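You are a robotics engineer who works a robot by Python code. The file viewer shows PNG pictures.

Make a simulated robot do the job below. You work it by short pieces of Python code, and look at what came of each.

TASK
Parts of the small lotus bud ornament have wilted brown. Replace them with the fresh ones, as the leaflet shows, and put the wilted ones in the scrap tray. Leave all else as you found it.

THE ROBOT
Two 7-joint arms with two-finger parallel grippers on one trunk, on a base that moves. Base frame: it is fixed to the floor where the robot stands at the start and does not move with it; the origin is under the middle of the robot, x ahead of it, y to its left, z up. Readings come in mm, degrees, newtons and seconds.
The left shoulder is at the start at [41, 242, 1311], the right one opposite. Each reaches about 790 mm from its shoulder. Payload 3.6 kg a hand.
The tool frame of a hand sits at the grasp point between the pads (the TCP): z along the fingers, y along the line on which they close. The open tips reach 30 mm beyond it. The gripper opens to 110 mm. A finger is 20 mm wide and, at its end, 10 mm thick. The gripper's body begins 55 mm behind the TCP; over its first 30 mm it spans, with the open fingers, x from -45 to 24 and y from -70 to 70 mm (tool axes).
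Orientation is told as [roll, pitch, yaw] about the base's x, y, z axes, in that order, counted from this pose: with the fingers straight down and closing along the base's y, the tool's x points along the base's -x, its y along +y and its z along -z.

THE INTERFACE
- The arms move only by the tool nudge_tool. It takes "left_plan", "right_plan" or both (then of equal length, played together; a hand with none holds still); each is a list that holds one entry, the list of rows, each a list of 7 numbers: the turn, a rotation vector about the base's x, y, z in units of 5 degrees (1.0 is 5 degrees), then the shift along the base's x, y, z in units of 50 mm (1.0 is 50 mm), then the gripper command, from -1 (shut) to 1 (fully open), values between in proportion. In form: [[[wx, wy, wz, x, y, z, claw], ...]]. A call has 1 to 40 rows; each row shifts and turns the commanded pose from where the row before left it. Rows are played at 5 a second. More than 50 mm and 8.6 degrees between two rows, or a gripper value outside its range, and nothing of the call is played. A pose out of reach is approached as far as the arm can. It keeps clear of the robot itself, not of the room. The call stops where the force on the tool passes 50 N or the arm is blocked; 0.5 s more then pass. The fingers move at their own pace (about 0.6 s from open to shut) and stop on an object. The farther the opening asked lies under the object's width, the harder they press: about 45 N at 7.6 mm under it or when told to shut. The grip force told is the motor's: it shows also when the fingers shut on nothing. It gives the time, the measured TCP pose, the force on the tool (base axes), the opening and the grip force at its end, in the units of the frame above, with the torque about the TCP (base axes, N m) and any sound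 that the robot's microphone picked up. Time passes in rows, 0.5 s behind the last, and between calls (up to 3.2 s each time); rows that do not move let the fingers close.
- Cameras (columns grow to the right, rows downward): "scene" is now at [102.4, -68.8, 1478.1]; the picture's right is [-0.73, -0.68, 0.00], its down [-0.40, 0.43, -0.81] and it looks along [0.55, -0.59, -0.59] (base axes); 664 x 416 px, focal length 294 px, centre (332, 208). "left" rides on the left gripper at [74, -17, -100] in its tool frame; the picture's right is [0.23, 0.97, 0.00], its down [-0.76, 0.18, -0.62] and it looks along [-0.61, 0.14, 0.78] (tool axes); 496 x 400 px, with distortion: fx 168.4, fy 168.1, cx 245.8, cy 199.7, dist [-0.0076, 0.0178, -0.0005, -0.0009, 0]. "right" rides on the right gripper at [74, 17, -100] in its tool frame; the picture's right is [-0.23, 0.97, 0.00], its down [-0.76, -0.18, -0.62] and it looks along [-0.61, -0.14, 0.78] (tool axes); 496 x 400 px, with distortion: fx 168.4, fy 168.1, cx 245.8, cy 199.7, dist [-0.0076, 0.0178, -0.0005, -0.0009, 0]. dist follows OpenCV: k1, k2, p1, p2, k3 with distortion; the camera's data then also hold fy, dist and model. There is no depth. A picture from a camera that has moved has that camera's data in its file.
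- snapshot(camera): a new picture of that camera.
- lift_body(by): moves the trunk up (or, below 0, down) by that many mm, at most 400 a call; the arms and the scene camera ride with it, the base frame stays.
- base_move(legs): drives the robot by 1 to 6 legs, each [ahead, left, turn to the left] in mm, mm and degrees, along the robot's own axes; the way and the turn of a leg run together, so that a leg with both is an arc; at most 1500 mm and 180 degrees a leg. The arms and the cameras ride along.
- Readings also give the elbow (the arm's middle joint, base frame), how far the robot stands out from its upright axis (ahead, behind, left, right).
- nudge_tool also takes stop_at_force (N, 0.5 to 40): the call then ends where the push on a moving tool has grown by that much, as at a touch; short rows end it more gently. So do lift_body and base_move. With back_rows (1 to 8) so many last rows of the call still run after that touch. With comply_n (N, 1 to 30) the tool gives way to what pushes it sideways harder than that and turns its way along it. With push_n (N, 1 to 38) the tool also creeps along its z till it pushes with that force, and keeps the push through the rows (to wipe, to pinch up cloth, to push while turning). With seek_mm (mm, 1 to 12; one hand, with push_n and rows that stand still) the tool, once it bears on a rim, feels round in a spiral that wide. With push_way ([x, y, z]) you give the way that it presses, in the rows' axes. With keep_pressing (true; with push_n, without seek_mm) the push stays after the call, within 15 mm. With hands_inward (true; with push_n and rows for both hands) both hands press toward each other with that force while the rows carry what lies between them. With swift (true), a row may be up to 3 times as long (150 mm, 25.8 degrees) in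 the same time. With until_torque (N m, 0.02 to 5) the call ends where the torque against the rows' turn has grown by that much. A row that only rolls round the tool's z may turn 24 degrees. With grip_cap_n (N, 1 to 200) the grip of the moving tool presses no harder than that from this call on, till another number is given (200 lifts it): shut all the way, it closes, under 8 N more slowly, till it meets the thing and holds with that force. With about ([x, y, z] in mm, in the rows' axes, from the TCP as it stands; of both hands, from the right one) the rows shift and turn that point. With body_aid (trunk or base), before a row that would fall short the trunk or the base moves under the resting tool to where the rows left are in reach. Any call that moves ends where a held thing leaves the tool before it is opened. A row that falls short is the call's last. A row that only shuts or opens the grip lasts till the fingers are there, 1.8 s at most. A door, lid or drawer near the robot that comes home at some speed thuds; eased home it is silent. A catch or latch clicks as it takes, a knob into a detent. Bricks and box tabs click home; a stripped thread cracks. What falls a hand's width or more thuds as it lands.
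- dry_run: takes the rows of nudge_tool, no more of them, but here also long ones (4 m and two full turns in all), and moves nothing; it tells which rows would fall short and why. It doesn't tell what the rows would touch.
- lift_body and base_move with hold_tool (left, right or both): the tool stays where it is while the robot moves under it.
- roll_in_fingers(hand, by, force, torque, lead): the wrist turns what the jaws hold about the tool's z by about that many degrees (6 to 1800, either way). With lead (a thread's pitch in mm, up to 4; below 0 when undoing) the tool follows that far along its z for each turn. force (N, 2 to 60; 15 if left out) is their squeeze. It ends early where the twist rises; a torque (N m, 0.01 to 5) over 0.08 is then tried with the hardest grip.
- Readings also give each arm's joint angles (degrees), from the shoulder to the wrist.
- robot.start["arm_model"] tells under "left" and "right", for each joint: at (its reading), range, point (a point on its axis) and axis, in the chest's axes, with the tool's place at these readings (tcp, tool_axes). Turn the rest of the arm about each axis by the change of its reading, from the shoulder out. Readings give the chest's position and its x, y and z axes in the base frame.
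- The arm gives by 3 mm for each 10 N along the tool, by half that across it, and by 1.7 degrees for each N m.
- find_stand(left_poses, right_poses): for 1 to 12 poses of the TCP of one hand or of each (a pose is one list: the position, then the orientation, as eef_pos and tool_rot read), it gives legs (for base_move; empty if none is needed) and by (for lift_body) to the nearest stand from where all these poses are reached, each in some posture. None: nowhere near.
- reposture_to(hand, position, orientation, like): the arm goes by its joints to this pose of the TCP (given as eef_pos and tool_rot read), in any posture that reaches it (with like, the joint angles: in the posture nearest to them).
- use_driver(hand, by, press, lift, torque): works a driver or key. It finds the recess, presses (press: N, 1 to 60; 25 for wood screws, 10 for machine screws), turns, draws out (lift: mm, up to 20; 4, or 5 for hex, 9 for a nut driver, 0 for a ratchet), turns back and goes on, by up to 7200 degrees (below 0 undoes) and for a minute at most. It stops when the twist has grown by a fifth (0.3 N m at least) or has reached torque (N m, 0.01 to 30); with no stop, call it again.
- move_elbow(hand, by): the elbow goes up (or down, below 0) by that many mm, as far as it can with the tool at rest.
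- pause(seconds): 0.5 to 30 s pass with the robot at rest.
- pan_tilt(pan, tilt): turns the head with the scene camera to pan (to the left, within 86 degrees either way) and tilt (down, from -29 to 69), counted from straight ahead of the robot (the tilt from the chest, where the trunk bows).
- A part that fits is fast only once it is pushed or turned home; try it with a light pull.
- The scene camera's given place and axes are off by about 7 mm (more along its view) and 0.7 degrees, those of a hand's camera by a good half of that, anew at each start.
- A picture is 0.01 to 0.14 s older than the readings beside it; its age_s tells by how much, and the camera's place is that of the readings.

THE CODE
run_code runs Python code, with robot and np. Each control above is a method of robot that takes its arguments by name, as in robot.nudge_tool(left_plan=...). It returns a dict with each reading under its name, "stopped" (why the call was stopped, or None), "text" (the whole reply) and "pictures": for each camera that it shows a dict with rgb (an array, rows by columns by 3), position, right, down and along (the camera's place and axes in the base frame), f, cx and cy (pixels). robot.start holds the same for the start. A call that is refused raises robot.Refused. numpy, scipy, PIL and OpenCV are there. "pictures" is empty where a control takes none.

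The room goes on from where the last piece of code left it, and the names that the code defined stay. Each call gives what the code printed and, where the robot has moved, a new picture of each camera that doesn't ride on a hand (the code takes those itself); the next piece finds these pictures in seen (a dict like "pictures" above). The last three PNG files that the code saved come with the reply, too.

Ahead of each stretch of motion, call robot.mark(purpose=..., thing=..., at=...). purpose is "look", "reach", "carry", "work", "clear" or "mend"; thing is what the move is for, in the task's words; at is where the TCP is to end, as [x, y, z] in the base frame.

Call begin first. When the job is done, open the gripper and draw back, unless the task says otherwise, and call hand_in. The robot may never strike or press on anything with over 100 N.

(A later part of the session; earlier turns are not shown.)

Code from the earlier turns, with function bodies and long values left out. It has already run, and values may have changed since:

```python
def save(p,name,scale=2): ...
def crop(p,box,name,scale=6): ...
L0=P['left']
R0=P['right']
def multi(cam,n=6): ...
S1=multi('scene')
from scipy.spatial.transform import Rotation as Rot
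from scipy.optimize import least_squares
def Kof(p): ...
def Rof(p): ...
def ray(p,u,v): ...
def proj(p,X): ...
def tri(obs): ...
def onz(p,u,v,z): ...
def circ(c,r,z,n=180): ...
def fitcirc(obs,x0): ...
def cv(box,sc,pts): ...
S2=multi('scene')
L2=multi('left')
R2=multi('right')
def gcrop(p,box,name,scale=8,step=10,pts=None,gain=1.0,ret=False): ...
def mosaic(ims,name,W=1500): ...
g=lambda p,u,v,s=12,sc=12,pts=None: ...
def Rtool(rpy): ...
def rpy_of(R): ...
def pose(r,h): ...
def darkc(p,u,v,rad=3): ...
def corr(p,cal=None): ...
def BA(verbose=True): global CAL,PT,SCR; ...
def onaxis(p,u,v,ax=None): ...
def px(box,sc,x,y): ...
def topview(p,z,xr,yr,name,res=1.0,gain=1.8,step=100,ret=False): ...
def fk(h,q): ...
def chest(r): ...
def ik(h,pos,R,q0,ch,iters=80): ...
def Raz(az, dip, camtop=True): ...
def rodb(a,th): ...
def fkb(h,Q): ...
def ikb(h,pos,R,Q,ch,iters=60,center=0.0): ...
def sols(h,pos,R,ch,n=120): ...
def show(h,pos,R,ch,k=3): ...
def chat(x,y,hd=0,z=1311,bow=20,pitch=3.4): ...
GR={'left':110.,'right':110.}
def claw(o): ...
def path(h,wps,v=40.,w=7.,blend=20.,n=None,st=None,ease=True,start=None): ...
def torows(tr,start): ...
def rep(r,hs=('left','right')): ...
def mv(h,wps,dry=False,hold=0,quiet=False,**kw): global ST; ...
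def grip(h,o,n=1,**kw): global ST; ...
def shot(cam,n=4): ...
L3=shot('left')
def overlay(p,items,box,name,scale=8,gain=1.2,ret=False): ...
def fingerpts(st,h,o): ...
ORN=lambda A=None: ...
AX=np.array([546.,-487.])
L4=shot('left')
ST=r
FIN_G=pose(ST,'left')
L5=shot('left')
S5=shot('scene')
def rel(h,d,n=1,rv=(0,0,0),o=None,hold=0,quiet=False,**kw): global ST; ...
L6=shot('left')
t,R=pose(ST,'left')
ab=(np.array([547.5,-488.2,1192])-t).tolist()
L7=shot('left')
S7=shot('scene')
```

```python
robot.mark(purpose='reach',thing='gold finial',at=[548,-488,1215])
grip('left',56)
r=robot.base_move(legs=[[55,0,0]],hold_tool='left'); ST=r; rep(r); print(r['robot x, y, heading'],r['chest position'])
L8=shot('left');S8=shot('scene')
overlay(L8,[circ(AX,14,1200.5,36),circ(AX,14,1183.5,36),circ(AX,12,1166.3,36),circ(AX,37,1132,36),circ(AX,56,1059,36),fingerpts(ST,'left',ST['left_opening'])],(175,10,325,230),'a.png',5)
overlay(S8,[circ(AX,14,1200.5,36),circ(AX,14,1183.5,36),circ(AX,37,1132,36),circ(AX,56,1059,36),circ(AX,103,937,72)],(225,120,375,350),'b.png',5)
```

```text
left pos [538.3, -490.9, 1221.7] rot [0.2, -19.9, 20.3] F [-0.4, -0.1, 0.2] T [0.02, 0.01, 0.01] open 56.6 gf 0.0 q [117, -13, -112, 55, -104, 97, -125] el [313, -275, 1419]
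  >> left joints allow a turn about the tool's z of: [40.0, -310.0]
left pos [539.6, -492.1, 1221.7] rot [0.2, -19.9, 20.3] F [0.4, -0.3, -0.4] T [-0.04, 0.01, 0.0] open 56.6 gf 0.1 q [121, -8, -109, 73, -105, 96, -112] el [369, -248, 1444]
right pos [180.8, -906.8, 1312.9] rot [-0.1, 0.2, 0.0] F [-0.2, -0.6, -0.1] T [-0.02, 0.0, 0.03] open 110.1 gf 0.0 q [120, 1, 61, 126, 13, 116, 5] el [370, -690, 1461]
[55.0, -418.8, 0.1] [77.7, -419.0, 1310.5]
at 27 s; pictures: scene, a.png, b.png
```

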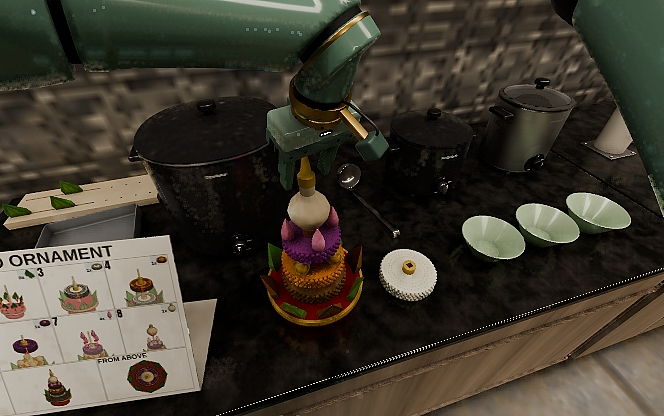

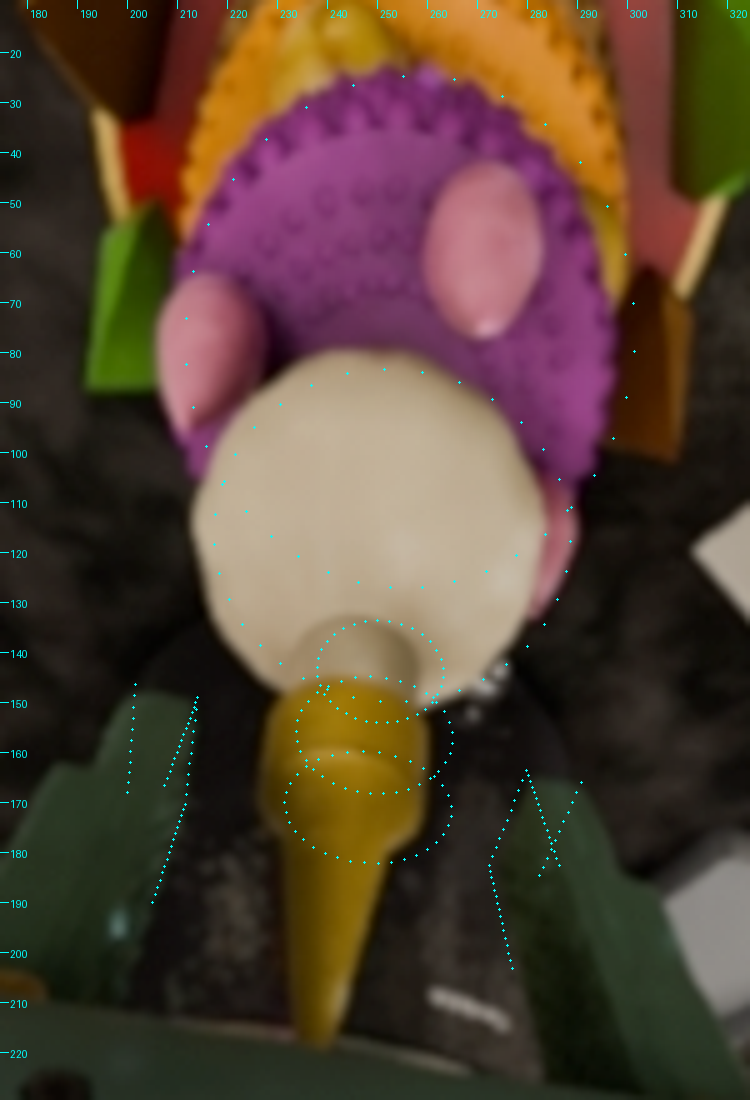

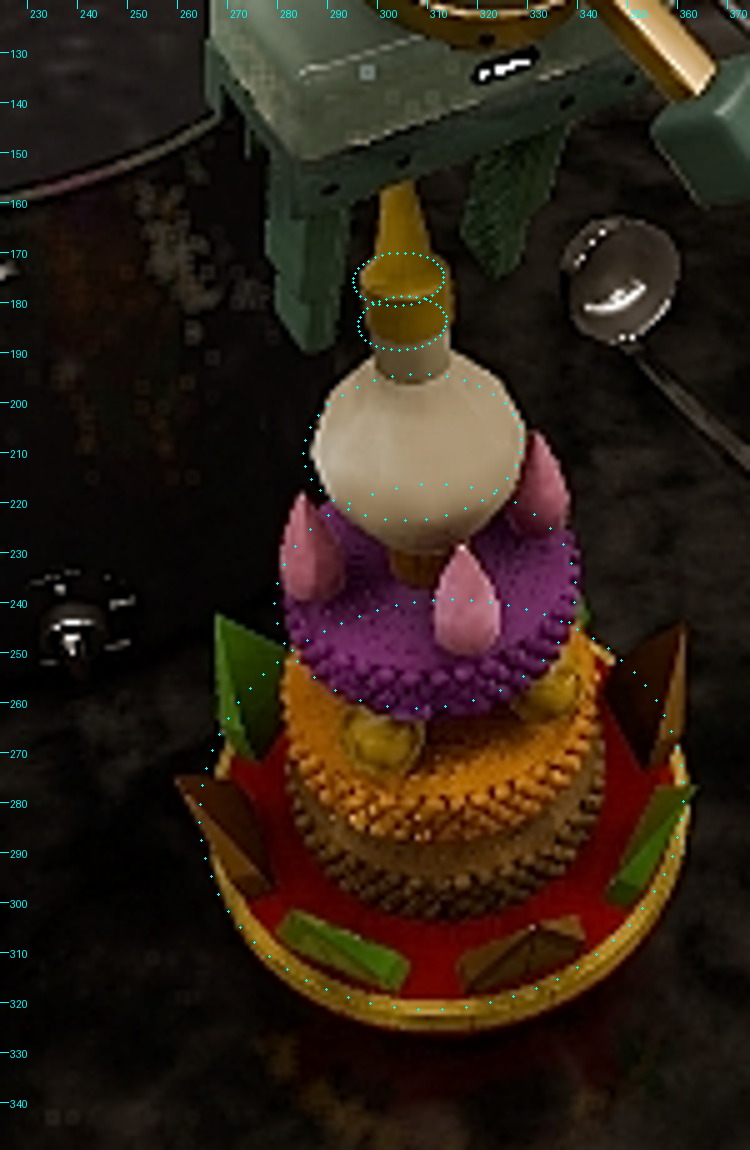

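```python
def fitax(obs,x0,dz=True):
    # obs: (pic,r,z,[(u,v)...])
    def f(x):
        res=[]
        for p,r,z,pts in obs:
            q=proj(corr(p),circ(x[:2],r,z+x[2],720)); c=q.mean(0)
            for u in pts:
                d=np.linalg.norm(q-u,axis=1); i=d.argmin(); res.append(d[i]*np.sign((np.array(u)-q[i])@(q[i]-c)))
        return res+[x[2]/(3. if dz else .01)]
    s=least_squares(f,[*x0,0],diff_step=None,x_scale=1,jac=lambda x:np.stack([(np.array(f(x+e))-np.array(f(x-e)))/1. for e in np.eye(3)*.5],1)); print(s.x.round(1),np.round(s.fun,1)); return s.x
b=(175,10)
x=fitax([(L8,14,1183.5,cv(b,5,[(345,679),(430,735),(268,735)])),(L8,14,1200.5,cv(b,5,[(335,752),(259,805),(427,810)])),(L8,12,1166.3,cv(b,5,[(355,616),(420,670)])),
       (S8,14,1183.5,cv((225,120),5,[(366,322),(455,315),(410,348)])),(S8,14,1200.5,cv((225,120),5,[(361,277),(451,272),(408,303)]))],AX)
AX=x[:2]
RV=Raz(-5,90,False)
mv('left',[([*AX,1215.0],RV,44)],dry=True)
```

```text
[ 549.  -490.3   -0.7] [-0.6  0.4  1.  -0.4  0.3  0.4  0.8 -0.   0.2  0.1  0.7  0.2 -0.3  0.5 -0.2]
7 rows: every row is in reach
at 27 s; pictures: scene
```

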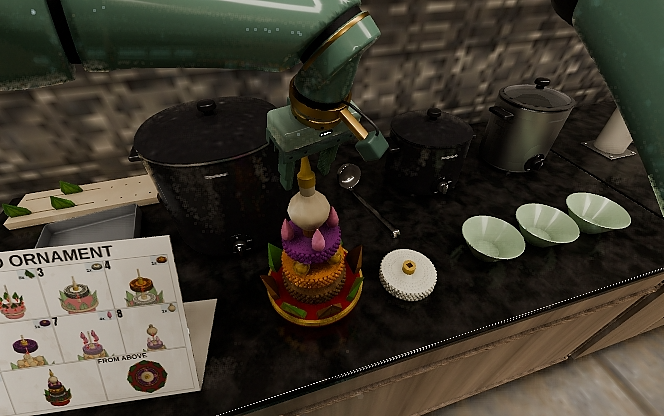

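```python
mv('left',[([*AX,1215.0],RV,42)],hold=1)
L9=shot('left')
overlay(L9,[circ(AX,14,1200,36),circ(AX,14,1183,36),circ(AX,12,1165.6,36),fingerpts(ST,'left',ST['left_opening'])],(185,100,325,240),'a.png',7)
```

```text
left pos [549.0, -488.6, 1213.6] rot [-0.1, -0.1, -4.8] F [0.4, -0.3, 0.0] T [0.0, -0.02, -0.02] open 42.4 gf 0.0 q [115, -9, -108, 56, -93, 103, -157] el [385, -252, 1412]
  >> left joints allow a turn about the tool's z of: [10.0, -330.0]
   err [ 0.   1.7 -1.4] [-0.1 -0.1  0.2]
at 29 s; pictures: scene, a.png
```

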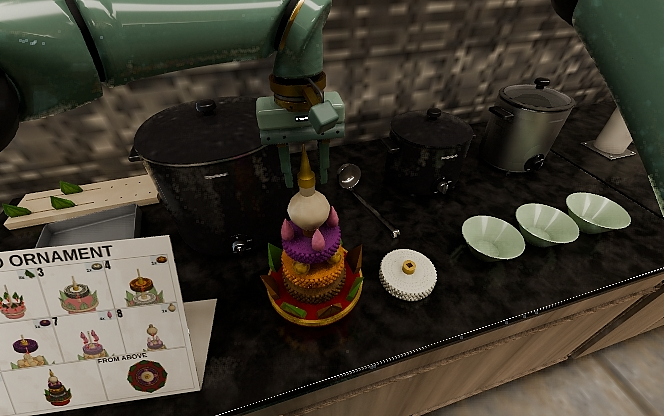

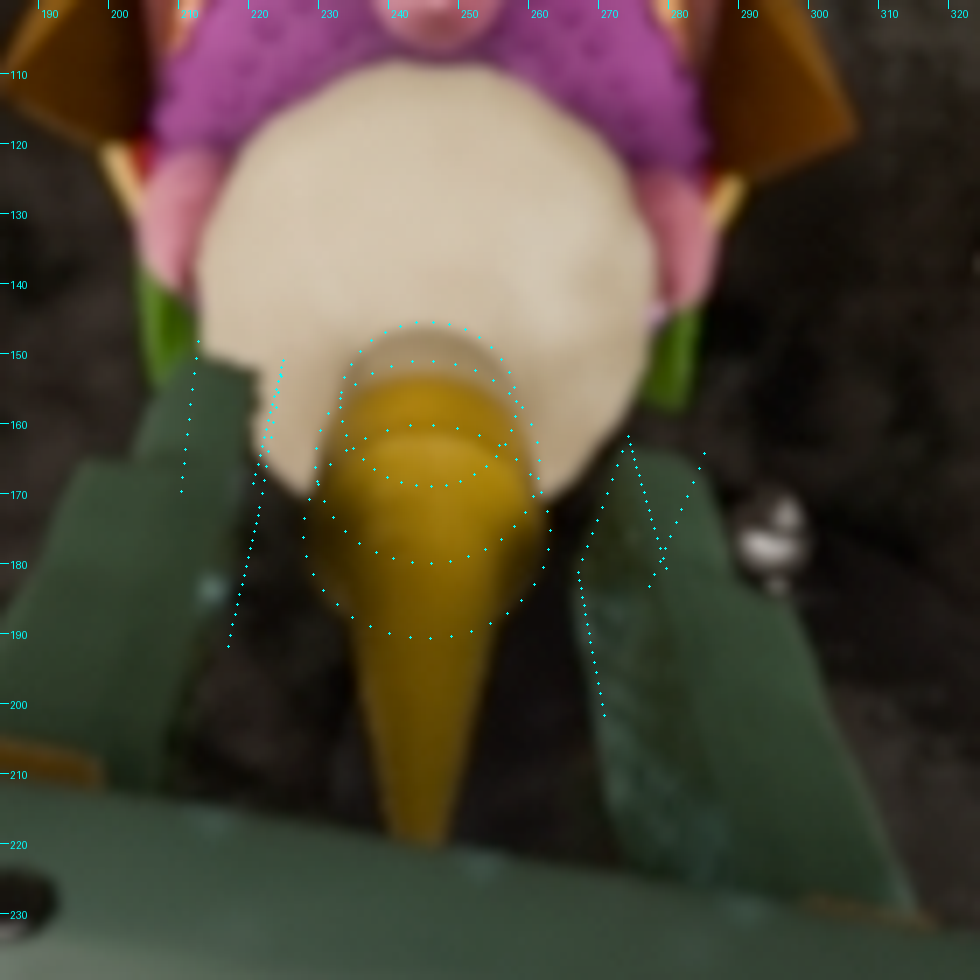

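```python
robot.mark(purpose='work',thing='gold finial',at=[549,-489.5,1220])
rel('left',[0,-0.8,1.2],o=34,quiet=True)
FIN_G=pose(ST,'left'); print(FIN_G[0])
r=robot.roll_in_fingers(hand='left',by=-1080,force=25,lead=-1.5); ST=r; rep(r,('left',)); print(r['time'])
L10=shot('left');S10=shot('scene')
mosaic([gcrop(L10,(170,30,330,230),None,4.5,ret=True,gain=1.3),gcrop(S10,(255,130,375,335),None,4.5,ret=True,gain=1.3)],'a.png')
```

```text
[ 549.4 -490.3 1216.4]
left pos [550.2, -490.3, 1220.4] rot [-0.4, 0.4, 175.1] F [0.4, 0.0, 0.1] T [-0.02, -0.02, 0.0] open 42.3 gf 0.1 q [116, -10, -110, 55, -91, 103, 22] el [380, -255, 1418]
  >> fingers rolled: -1080.0
  >> strokes: 7
100.5
at 101 s; pictures: scene, a.png
```

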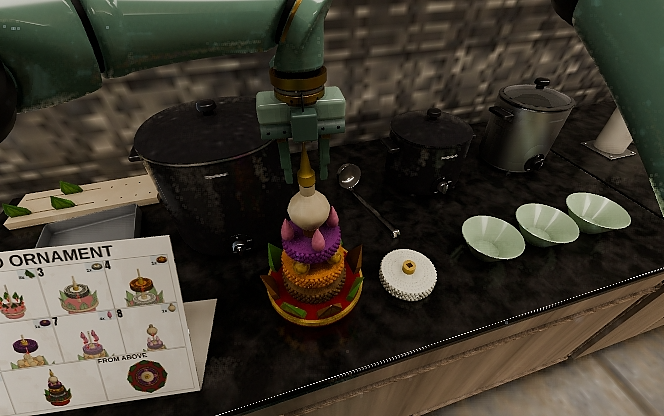

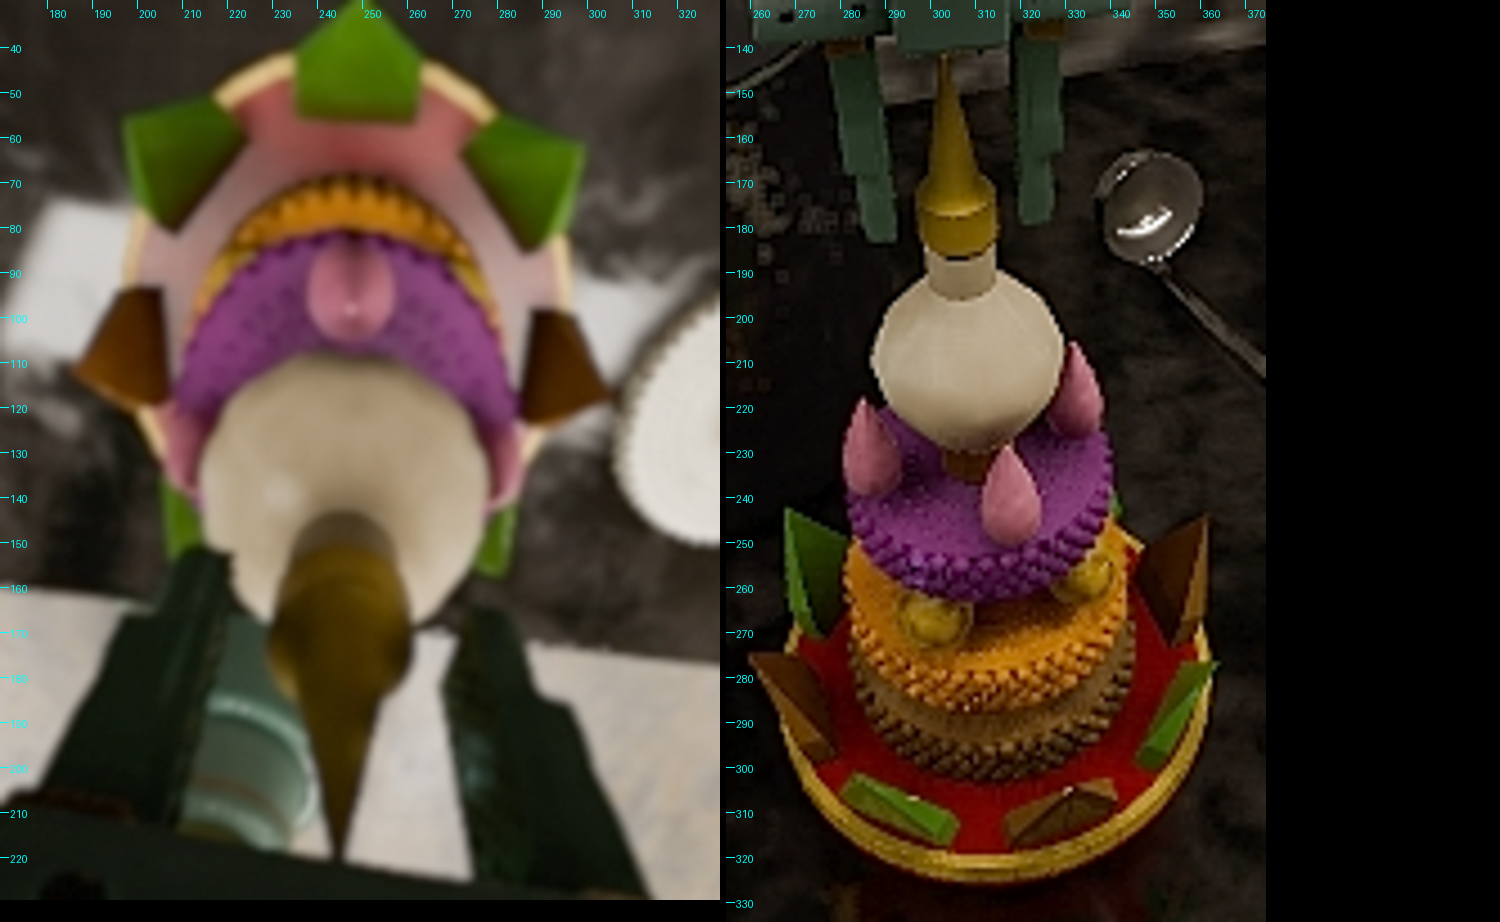

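```python
mosaic([gcrop(S8,(285,135,330,205),None,15,5,ret=True,gain=1.5),gcrop(S10,(285,135,330,205),None,15,5,ret=True,gain=1.5)],'a.png')
print(S8['position'],S10['position'],S8['along'],S10['along'])
print(proj(corr(S10),[[549-14,-490,z] for z in (1183,1185,1187,1189,1200,1204,1206)]).round(1), proj(corr(S10),[[549,-490,z] for z in (1254,1258,1260)]).round(1))
```

```text
[ 181.6 -441.1 1466.9] [ 181.2 -441.1 1466.9] [ 0.72 -0.19 -0.67] [ 0.72 -0.19 -0.67]
[[308.3 188.1]
 [308.2 187. ]
 [308.1 186. ]
 [308.  185. ]
 [307.6 179.3]
 [307.4 177.1]
 [307.3 176.1]] [[303.1 143.2]
 [302.9 140.7]
 [302.8 139.5]]
at 101 s; pictures: a.png
```

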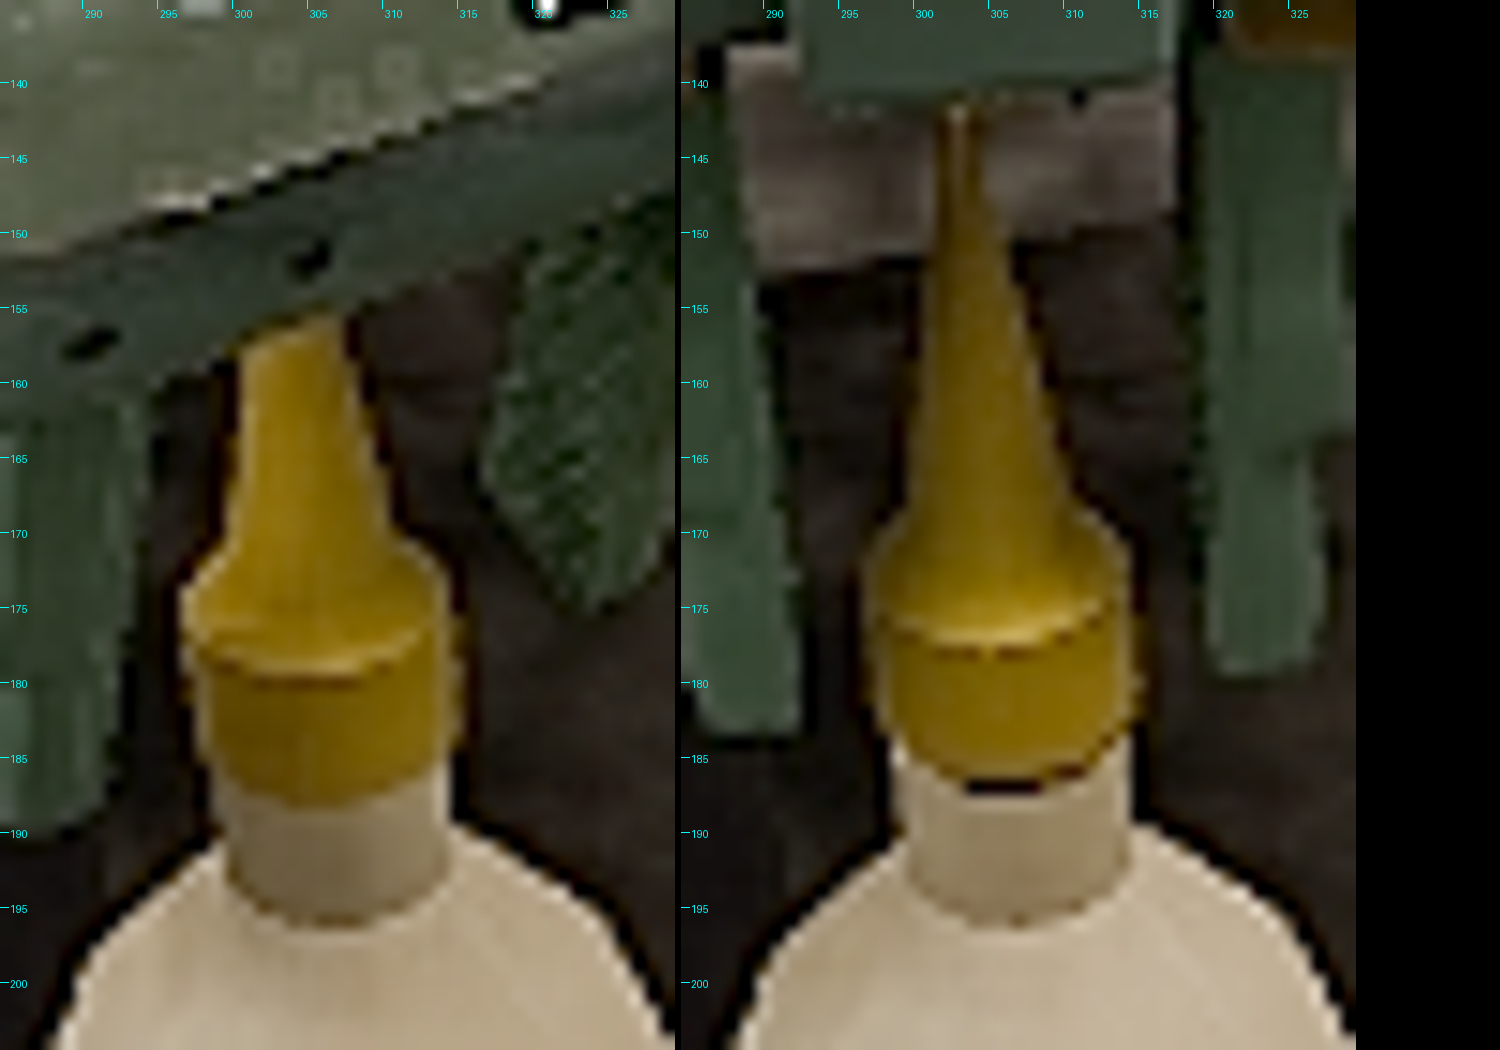

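```python
r=robot.roll_in_fingers(hand='left',by=-1800,force=25,lead=-1.25); ST=r; rep(r,('left',)); print(r['time'])
L11=shot('left');S11=shot('scene')
mosaic([gcrop(L11,(170,30,330,230),None,4.5,ret=True,gain=1.3),gcrop(S11,(275,130,345,215),None,10,ret=True,gain=1.3)],'a.png')
```

```text
STOPPED: it has come off its thread and is still held
left pos [551.0, -490.6, 1227.1] rot [0.4, 0.8, -54.7] F [-0.7, 0.1, -0.7] T [0.02, 0.05, -0.02] open 27.5 gf 21.8 q [117, -11, -110, 52, -90, 105, 150] el [377, -260, 1421]
  >> fingers rolled: -490.0
  >> strokes: 4
  >> stopped: it has come off its thread and is still held
133.0
at 133 s; pictures: scene, a.png
```

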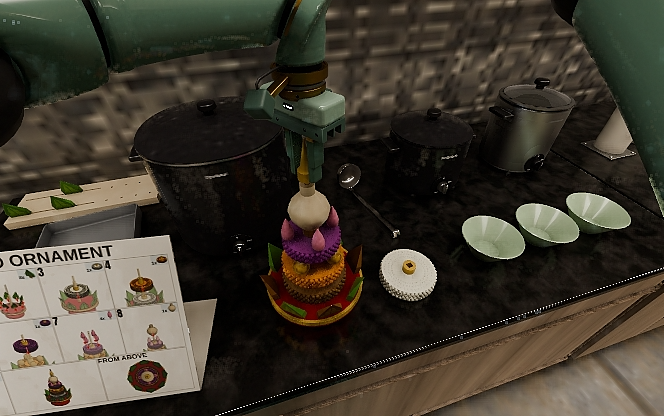

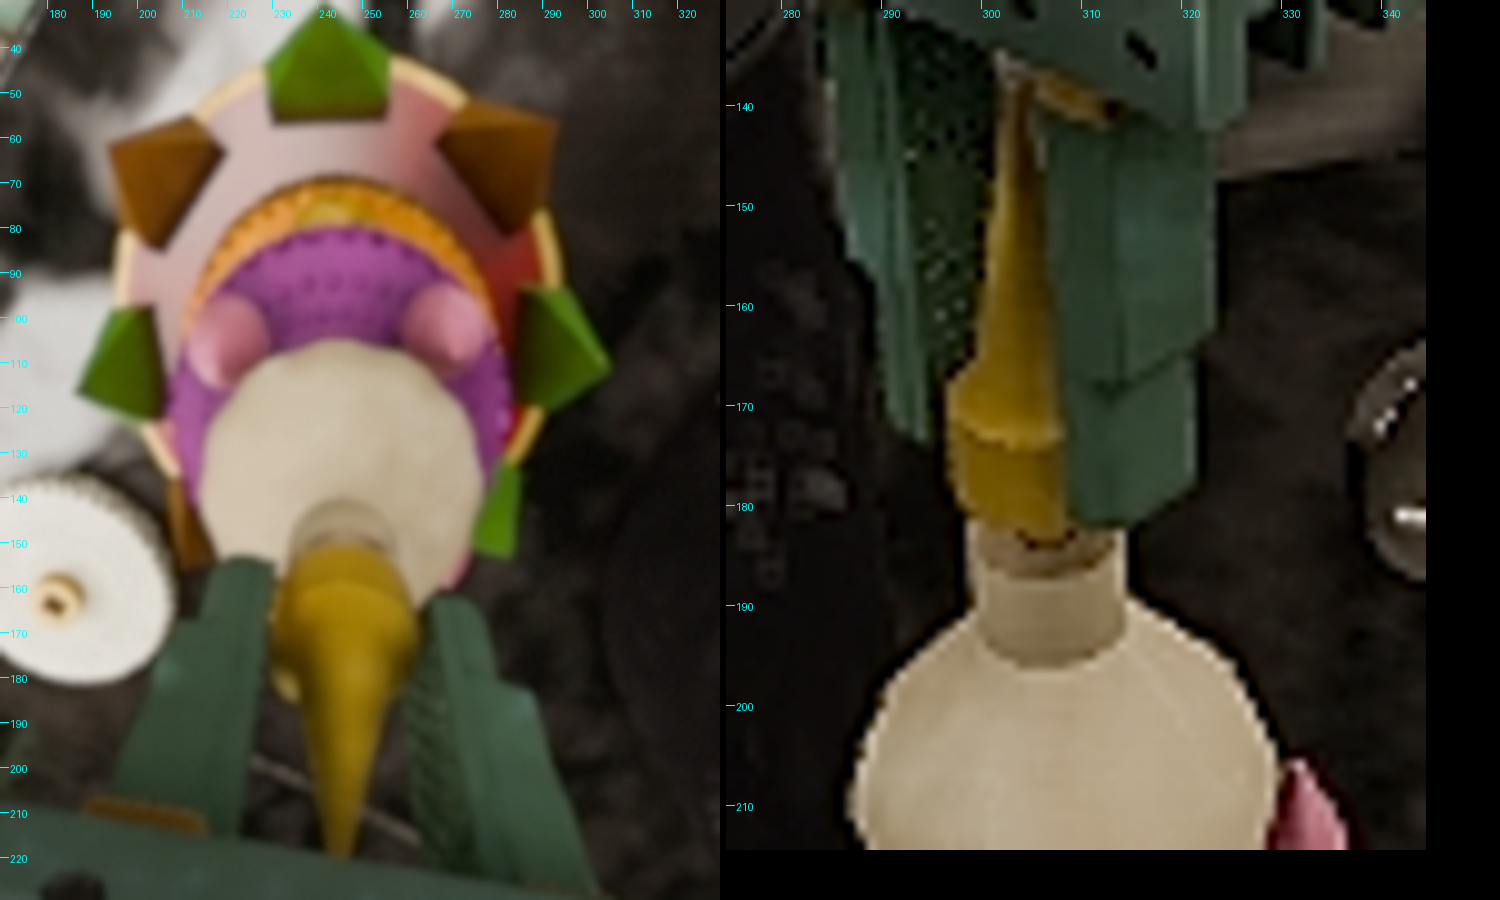

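```python
GR['left']=0
FIN_OFF=pose(ST,'left')
RP=Raz(-60,90,False); FINP=np.array([400,-348.])
wp=[(FIN_OFF[0]+[0,0,35],Raz(-55,90,False),None),([470,-420,1275],RP,None),([*FINP,1180],None,None),([*FINP,902],None,None)]
r=mv('left',wp,dry=True)
if 'every row' in r['text']:
    robot.mark(purpose='carry',thing='gold finial',at=[*FINP,888])
    mv('left',wp,grip_cap_n=25,blend=12)
    L12=shot('left');S12=shot('scene')
    gcrop(S12,(200,130,400,400),'a.png',4,gain=1.3); gcrop(S12,(285,160,330,205),'b.png',20,5,gain=1.2); save(L12,'c.png',2)
```

```text
16 rows: every row is in reach
left pos [399.4, -348.3, 903.2] rot [0.3, -0.1, -60.0] F [0.6, -0.9, -1.4] T [0.0, 0.02, -0.01] open 27.5 gf 21.9 q [59, 25, -92, 106, -156, 100, 172] el [342, -70, 1145]
  >> left joints allow a turn about the tool's z of: [360.0, 0.0]
   err [-0.6 -0.3  1.2] [ 0.1 -0.3  0. ]
at 137 s; pictures: scene, a.png, b.png, c.png
```

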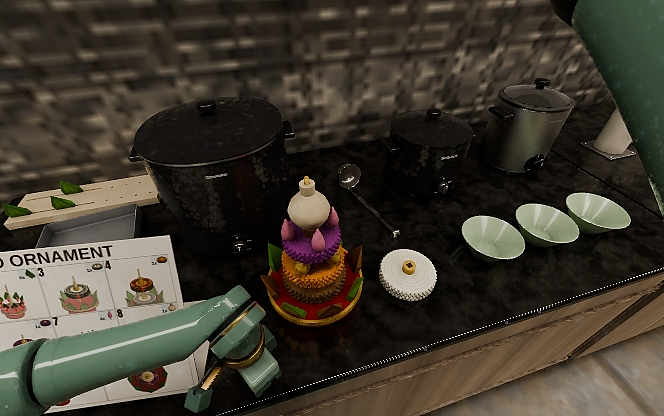

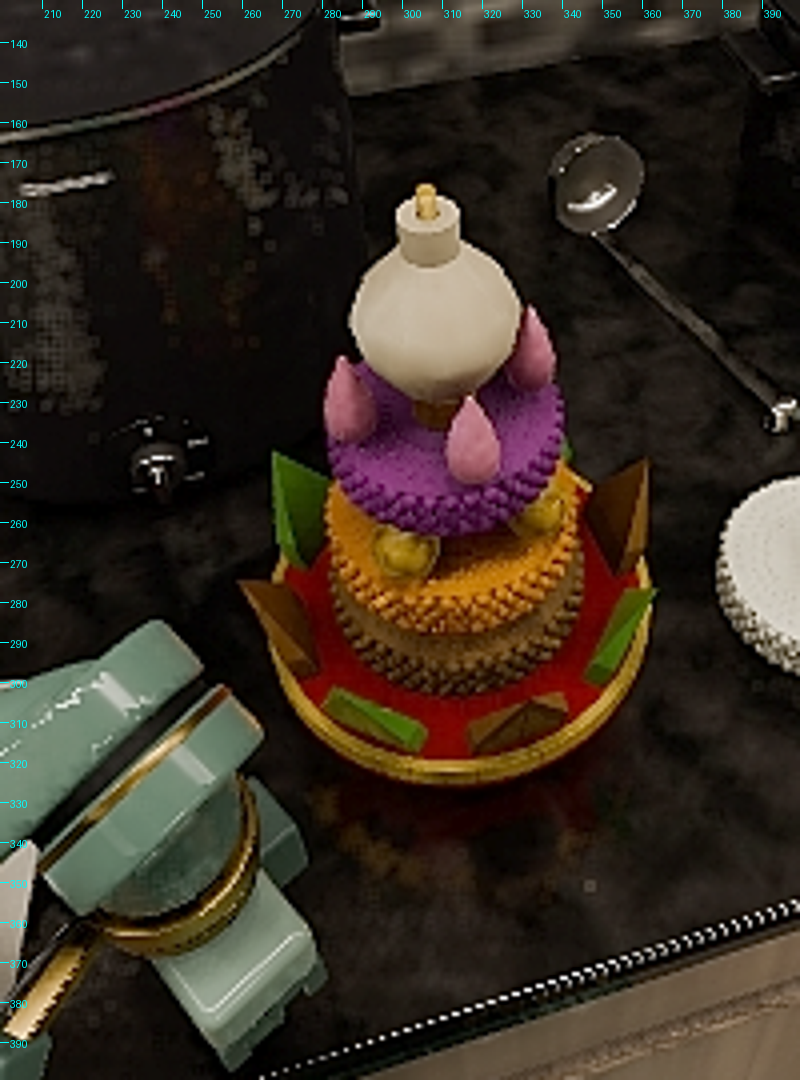

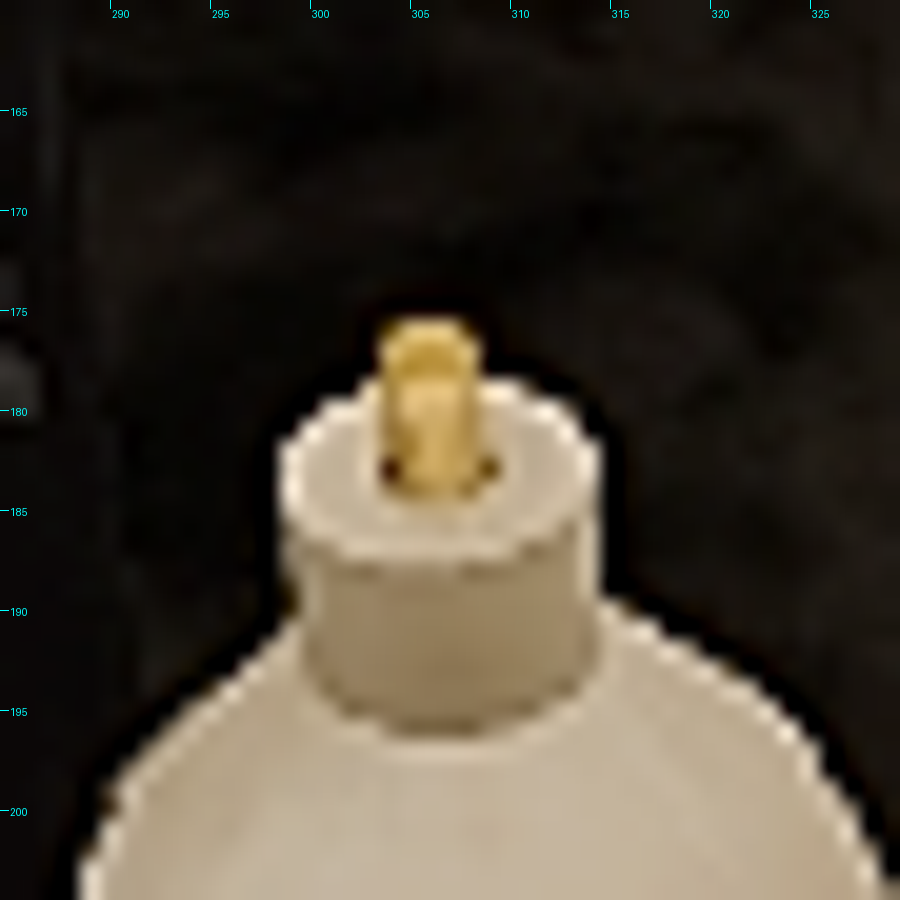

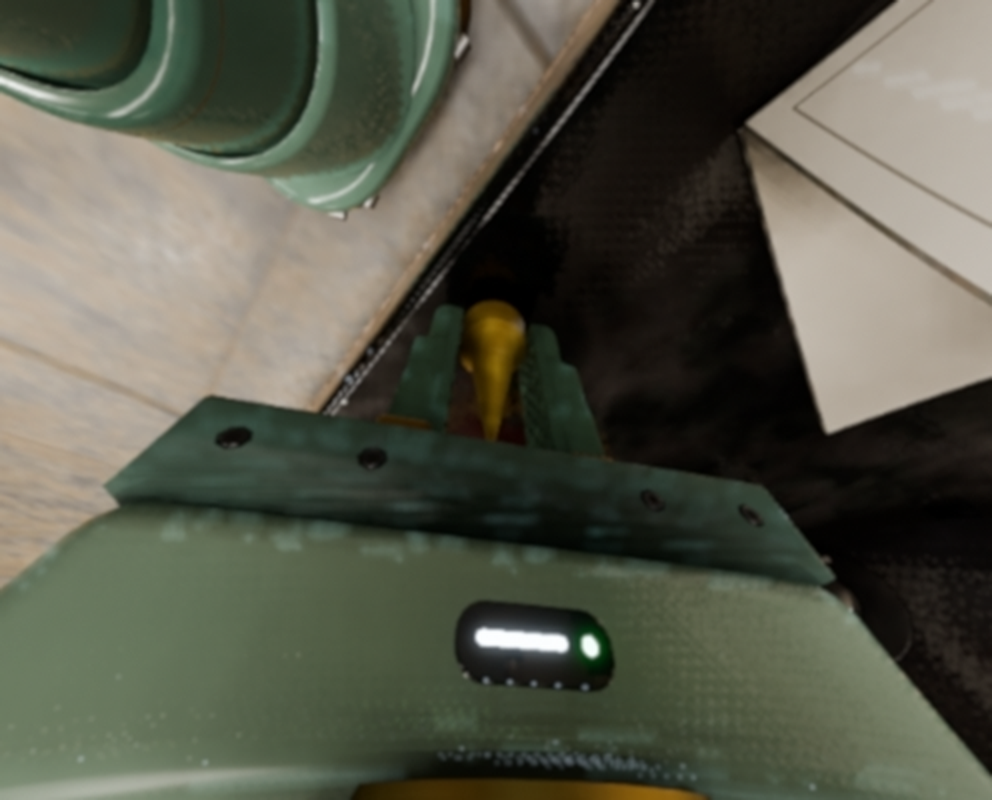

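```python
rel('left',[0,0,-9],n=2,rv=[-0.3,0.3,-8],quiet=True)
r=rel('left',[0,0,-16],n=8,stop_at_force=3,hold=2)
```

```text
STOPPED: stopped in row 6 (left hand): the force on the tool changed by as much as was asked; the commanded pose now lies on the row's line, as far along as the tool got
left pos [401.6, -348.1, 885.0] rot [-0.1, -0.4, -68.0] F [0.8, 0.5, -0.7] T [-0.05, -0.03, -0.03] open 27.5 gf 21.3 q [58, 25, -93, 103, -154, 96, 165] el [337, -69, 1138]
  >> left joints allow a turn about the tool's z of: [360.0, -10.0]
  >> stopped in row 6 (left hand): the force on the tool changed by as much as was asked; the commanded pose now lies on the row's line, as far along as the tool got
at 140 s; pictures: scene
```

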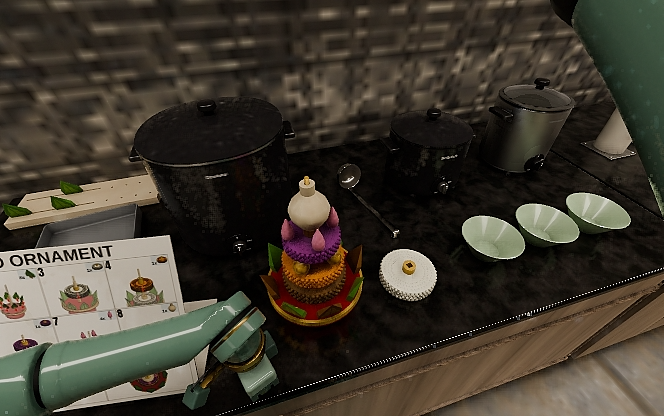

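```python
FIN_P=pose(ST,'left')
robot.mark(purpose='clear',thing='gold finial',at=(FIN_P[0]+[0,0,75]).tolist())
grip('left',46)
RB=Raz(-85,90,False); AX=np.array([549.6,-490.3])
wp=[(FIN_P[0]+[0,0,75],None,None),([415,-370,1190],RB,None),([480,-430,1262],None,None),([*AX,1250],None,44),([*AX,1199],None,38)]
r=mv('left',wp,dry=True)
mv('left',wp+[([*AX,1335],None,None),([405,-585,1330],None,None),([405,-585,965],None,None)],dry=True)
if 'every row' in r['text']:
    robot.mark(purpose='reach',thing='white lotus bud',at=[*AX,1199])
    mv('left',wp,blend=14,hold=1)
    L13=shot('left');S13=shot('scene')
    overlay(L13,[circ(AX,12,1183,36),circ(AX,12,1165.6,36),circ(AX,4,1194,16),fingerpts(ST,'left',ST['left_opening'])],(185,100,325,240),'a.png',7)
    gcrop(S13,(180,130,380,416),'b.png',3.5,gain=1.3)
```

```text
left pos [399.8, -347.3, 884.9] rot [-0.1, -0.4, -68.0] F [-0.2, 0.0, 0.8] T [0.01, -0.02, 0.02] open 46.0 gf 0.0 q [58, 25, -93, 103, -154, 96, 165] el [338, -72, 1139]
  >> left joints allow a turn about the tool's z of: [360.0, -10.0]
16 rows: every row is in reach
33 rows: every row is in reach
left pos [548.9, -489.9, 1200.2] rot [-0.1, 0.1, -85.0] F [-0.1, -0.1, -1.1] T [0.02, 0.0, 0.03] open 38.5 gf 0.1 q [102, -8, -87, 56, -125, 119, 119] el [398, -243, 1355]
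  >> left joints allow a turn about the tool's z of: [290.0, -70.0]
   err [-0.7  0.4  1.2] [0.1 0.1 0. ]
at 144 s; pictures: scene, a.png, b.png
```

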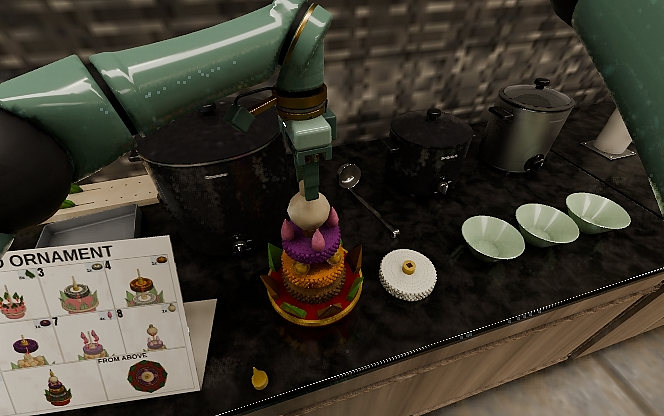

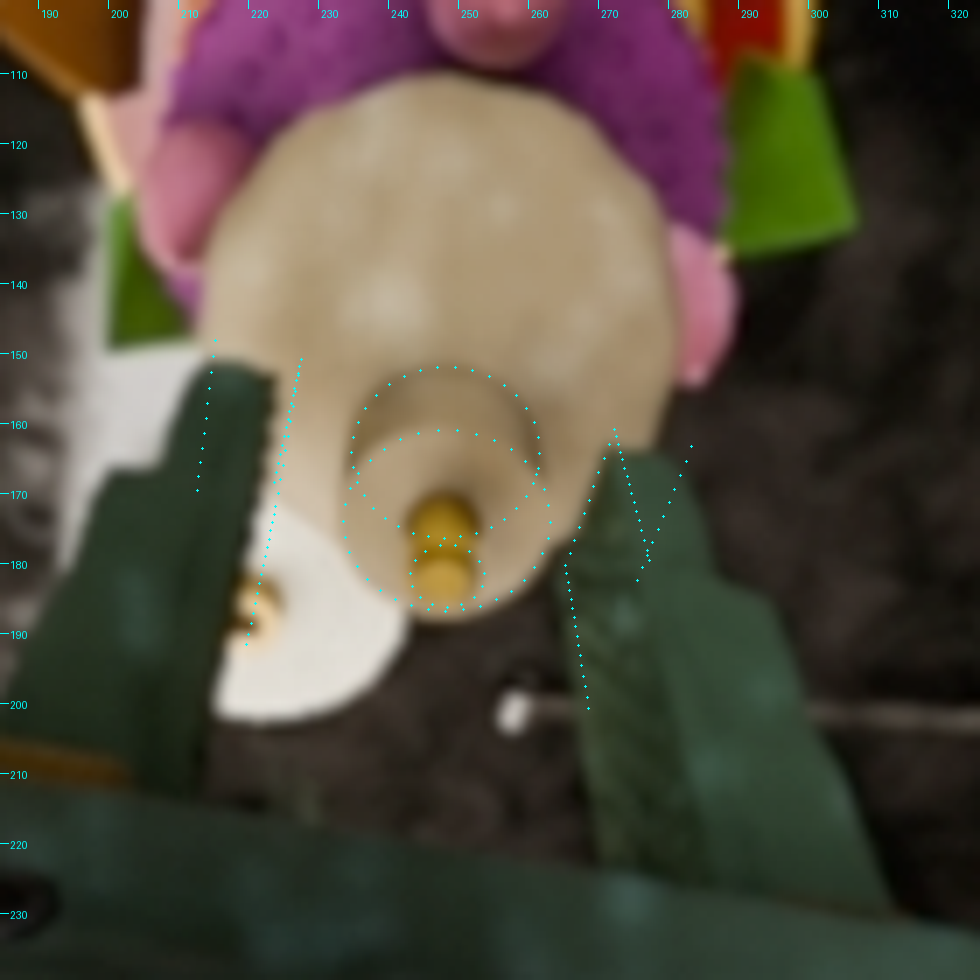

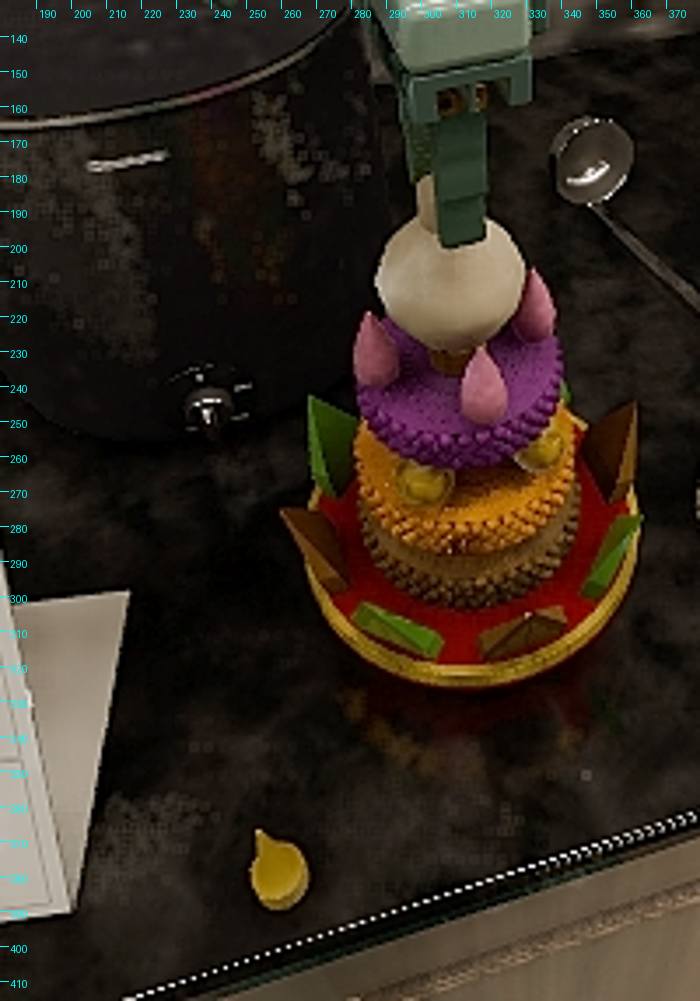

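```python
LP=[L0,L2,L3,L4,L5,L6,L7,L8,L9,L10,L11,L12,L13]
rows=[]
for p in LP:
    t,R=pose(p['st'],'left'); c=R.T@(p['position']-t); Rc=Rof(p)@R
    rows.append(np.concatenate([c,Rot.from_matrix(Rc).as_rotvec()*180/np.pi]))
rows=np.array(rows); print(rows); print(rows.mean(0),rows.std(0))
for p in (R0,R2):
    t,R=pose(p['st'],'right'); print(R.T@(p['position']-t),Rot.from_matrix(Rof(p)@R).as_rotvec()*180/np.pi)
mosaic([gcrop(L13,(200,140,300,215),None,7,5,ret=True,gain=1.6),gcrop(L9,(200,140,300,215),None,7,5,ret=True,gain=1.6),gcrop(L2,(140,130,200,190),None,8,5,ret=True,gain=1.6),gcrop(L2,(290,160,350,220),None,8,5,ret=True,gain=1.6)],'a.png')
mosaic([gcrop(R0,(150,160,210,220),None,11,5,ret=True,gain=1.8),gcrop(R0,(300,135,360,195),None,11,5,ret=True,gain=1.8)],'b.png')
```

```text
[[  73.2   -17.97  -99.27   32.43   25.8   -73.8 ]
 [  74.5   -16.47  -98.97   32.43   25.83  -73.82]
 [  74.76  -18.05  -99.91   32.4    25.82  -73.74]
 [  74.83  -16.46  -97.02   32.52   25.72  -73.75]
 [  74.06  -17.44  -99.28   32.46   25.73  -73.75]
 [  73.66  -17.67  -98.14   32.68   25.85  -73.69]
 [  74.22  -16.58 -101.61   32.58   25.89  -73.78]
 [  74.01  -16.5   -99.59   32.53   25.81  -73.73]
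 [  73.48  -18.1   -99.7    32.41   25.82  -73.77]
 [  73.69  -18.    -99.96   32.55   25.7   -73.73]
 [  73.69  -17.83  -99.31   32.57   25.71  -73.73]
 [  74.06  -18.05  -99.43   32.4    25.97  -73.73]
 [  72.9   -18.    -99.74   32.36   25.85  -73.73]]
[ 73.93 -17.47 -99.38  32.49  25.81 -73.75] [0.55 0.67 1.01 0.09 0.07 0.03]
[  72.91   18.4  -101.01] [ 27.52  34.51 -98.69]
[ 73.91  17.7  -99.7 ] [ 27.53  34.46 -98.67]
at 144 s; pictures: a.png, b.png
```

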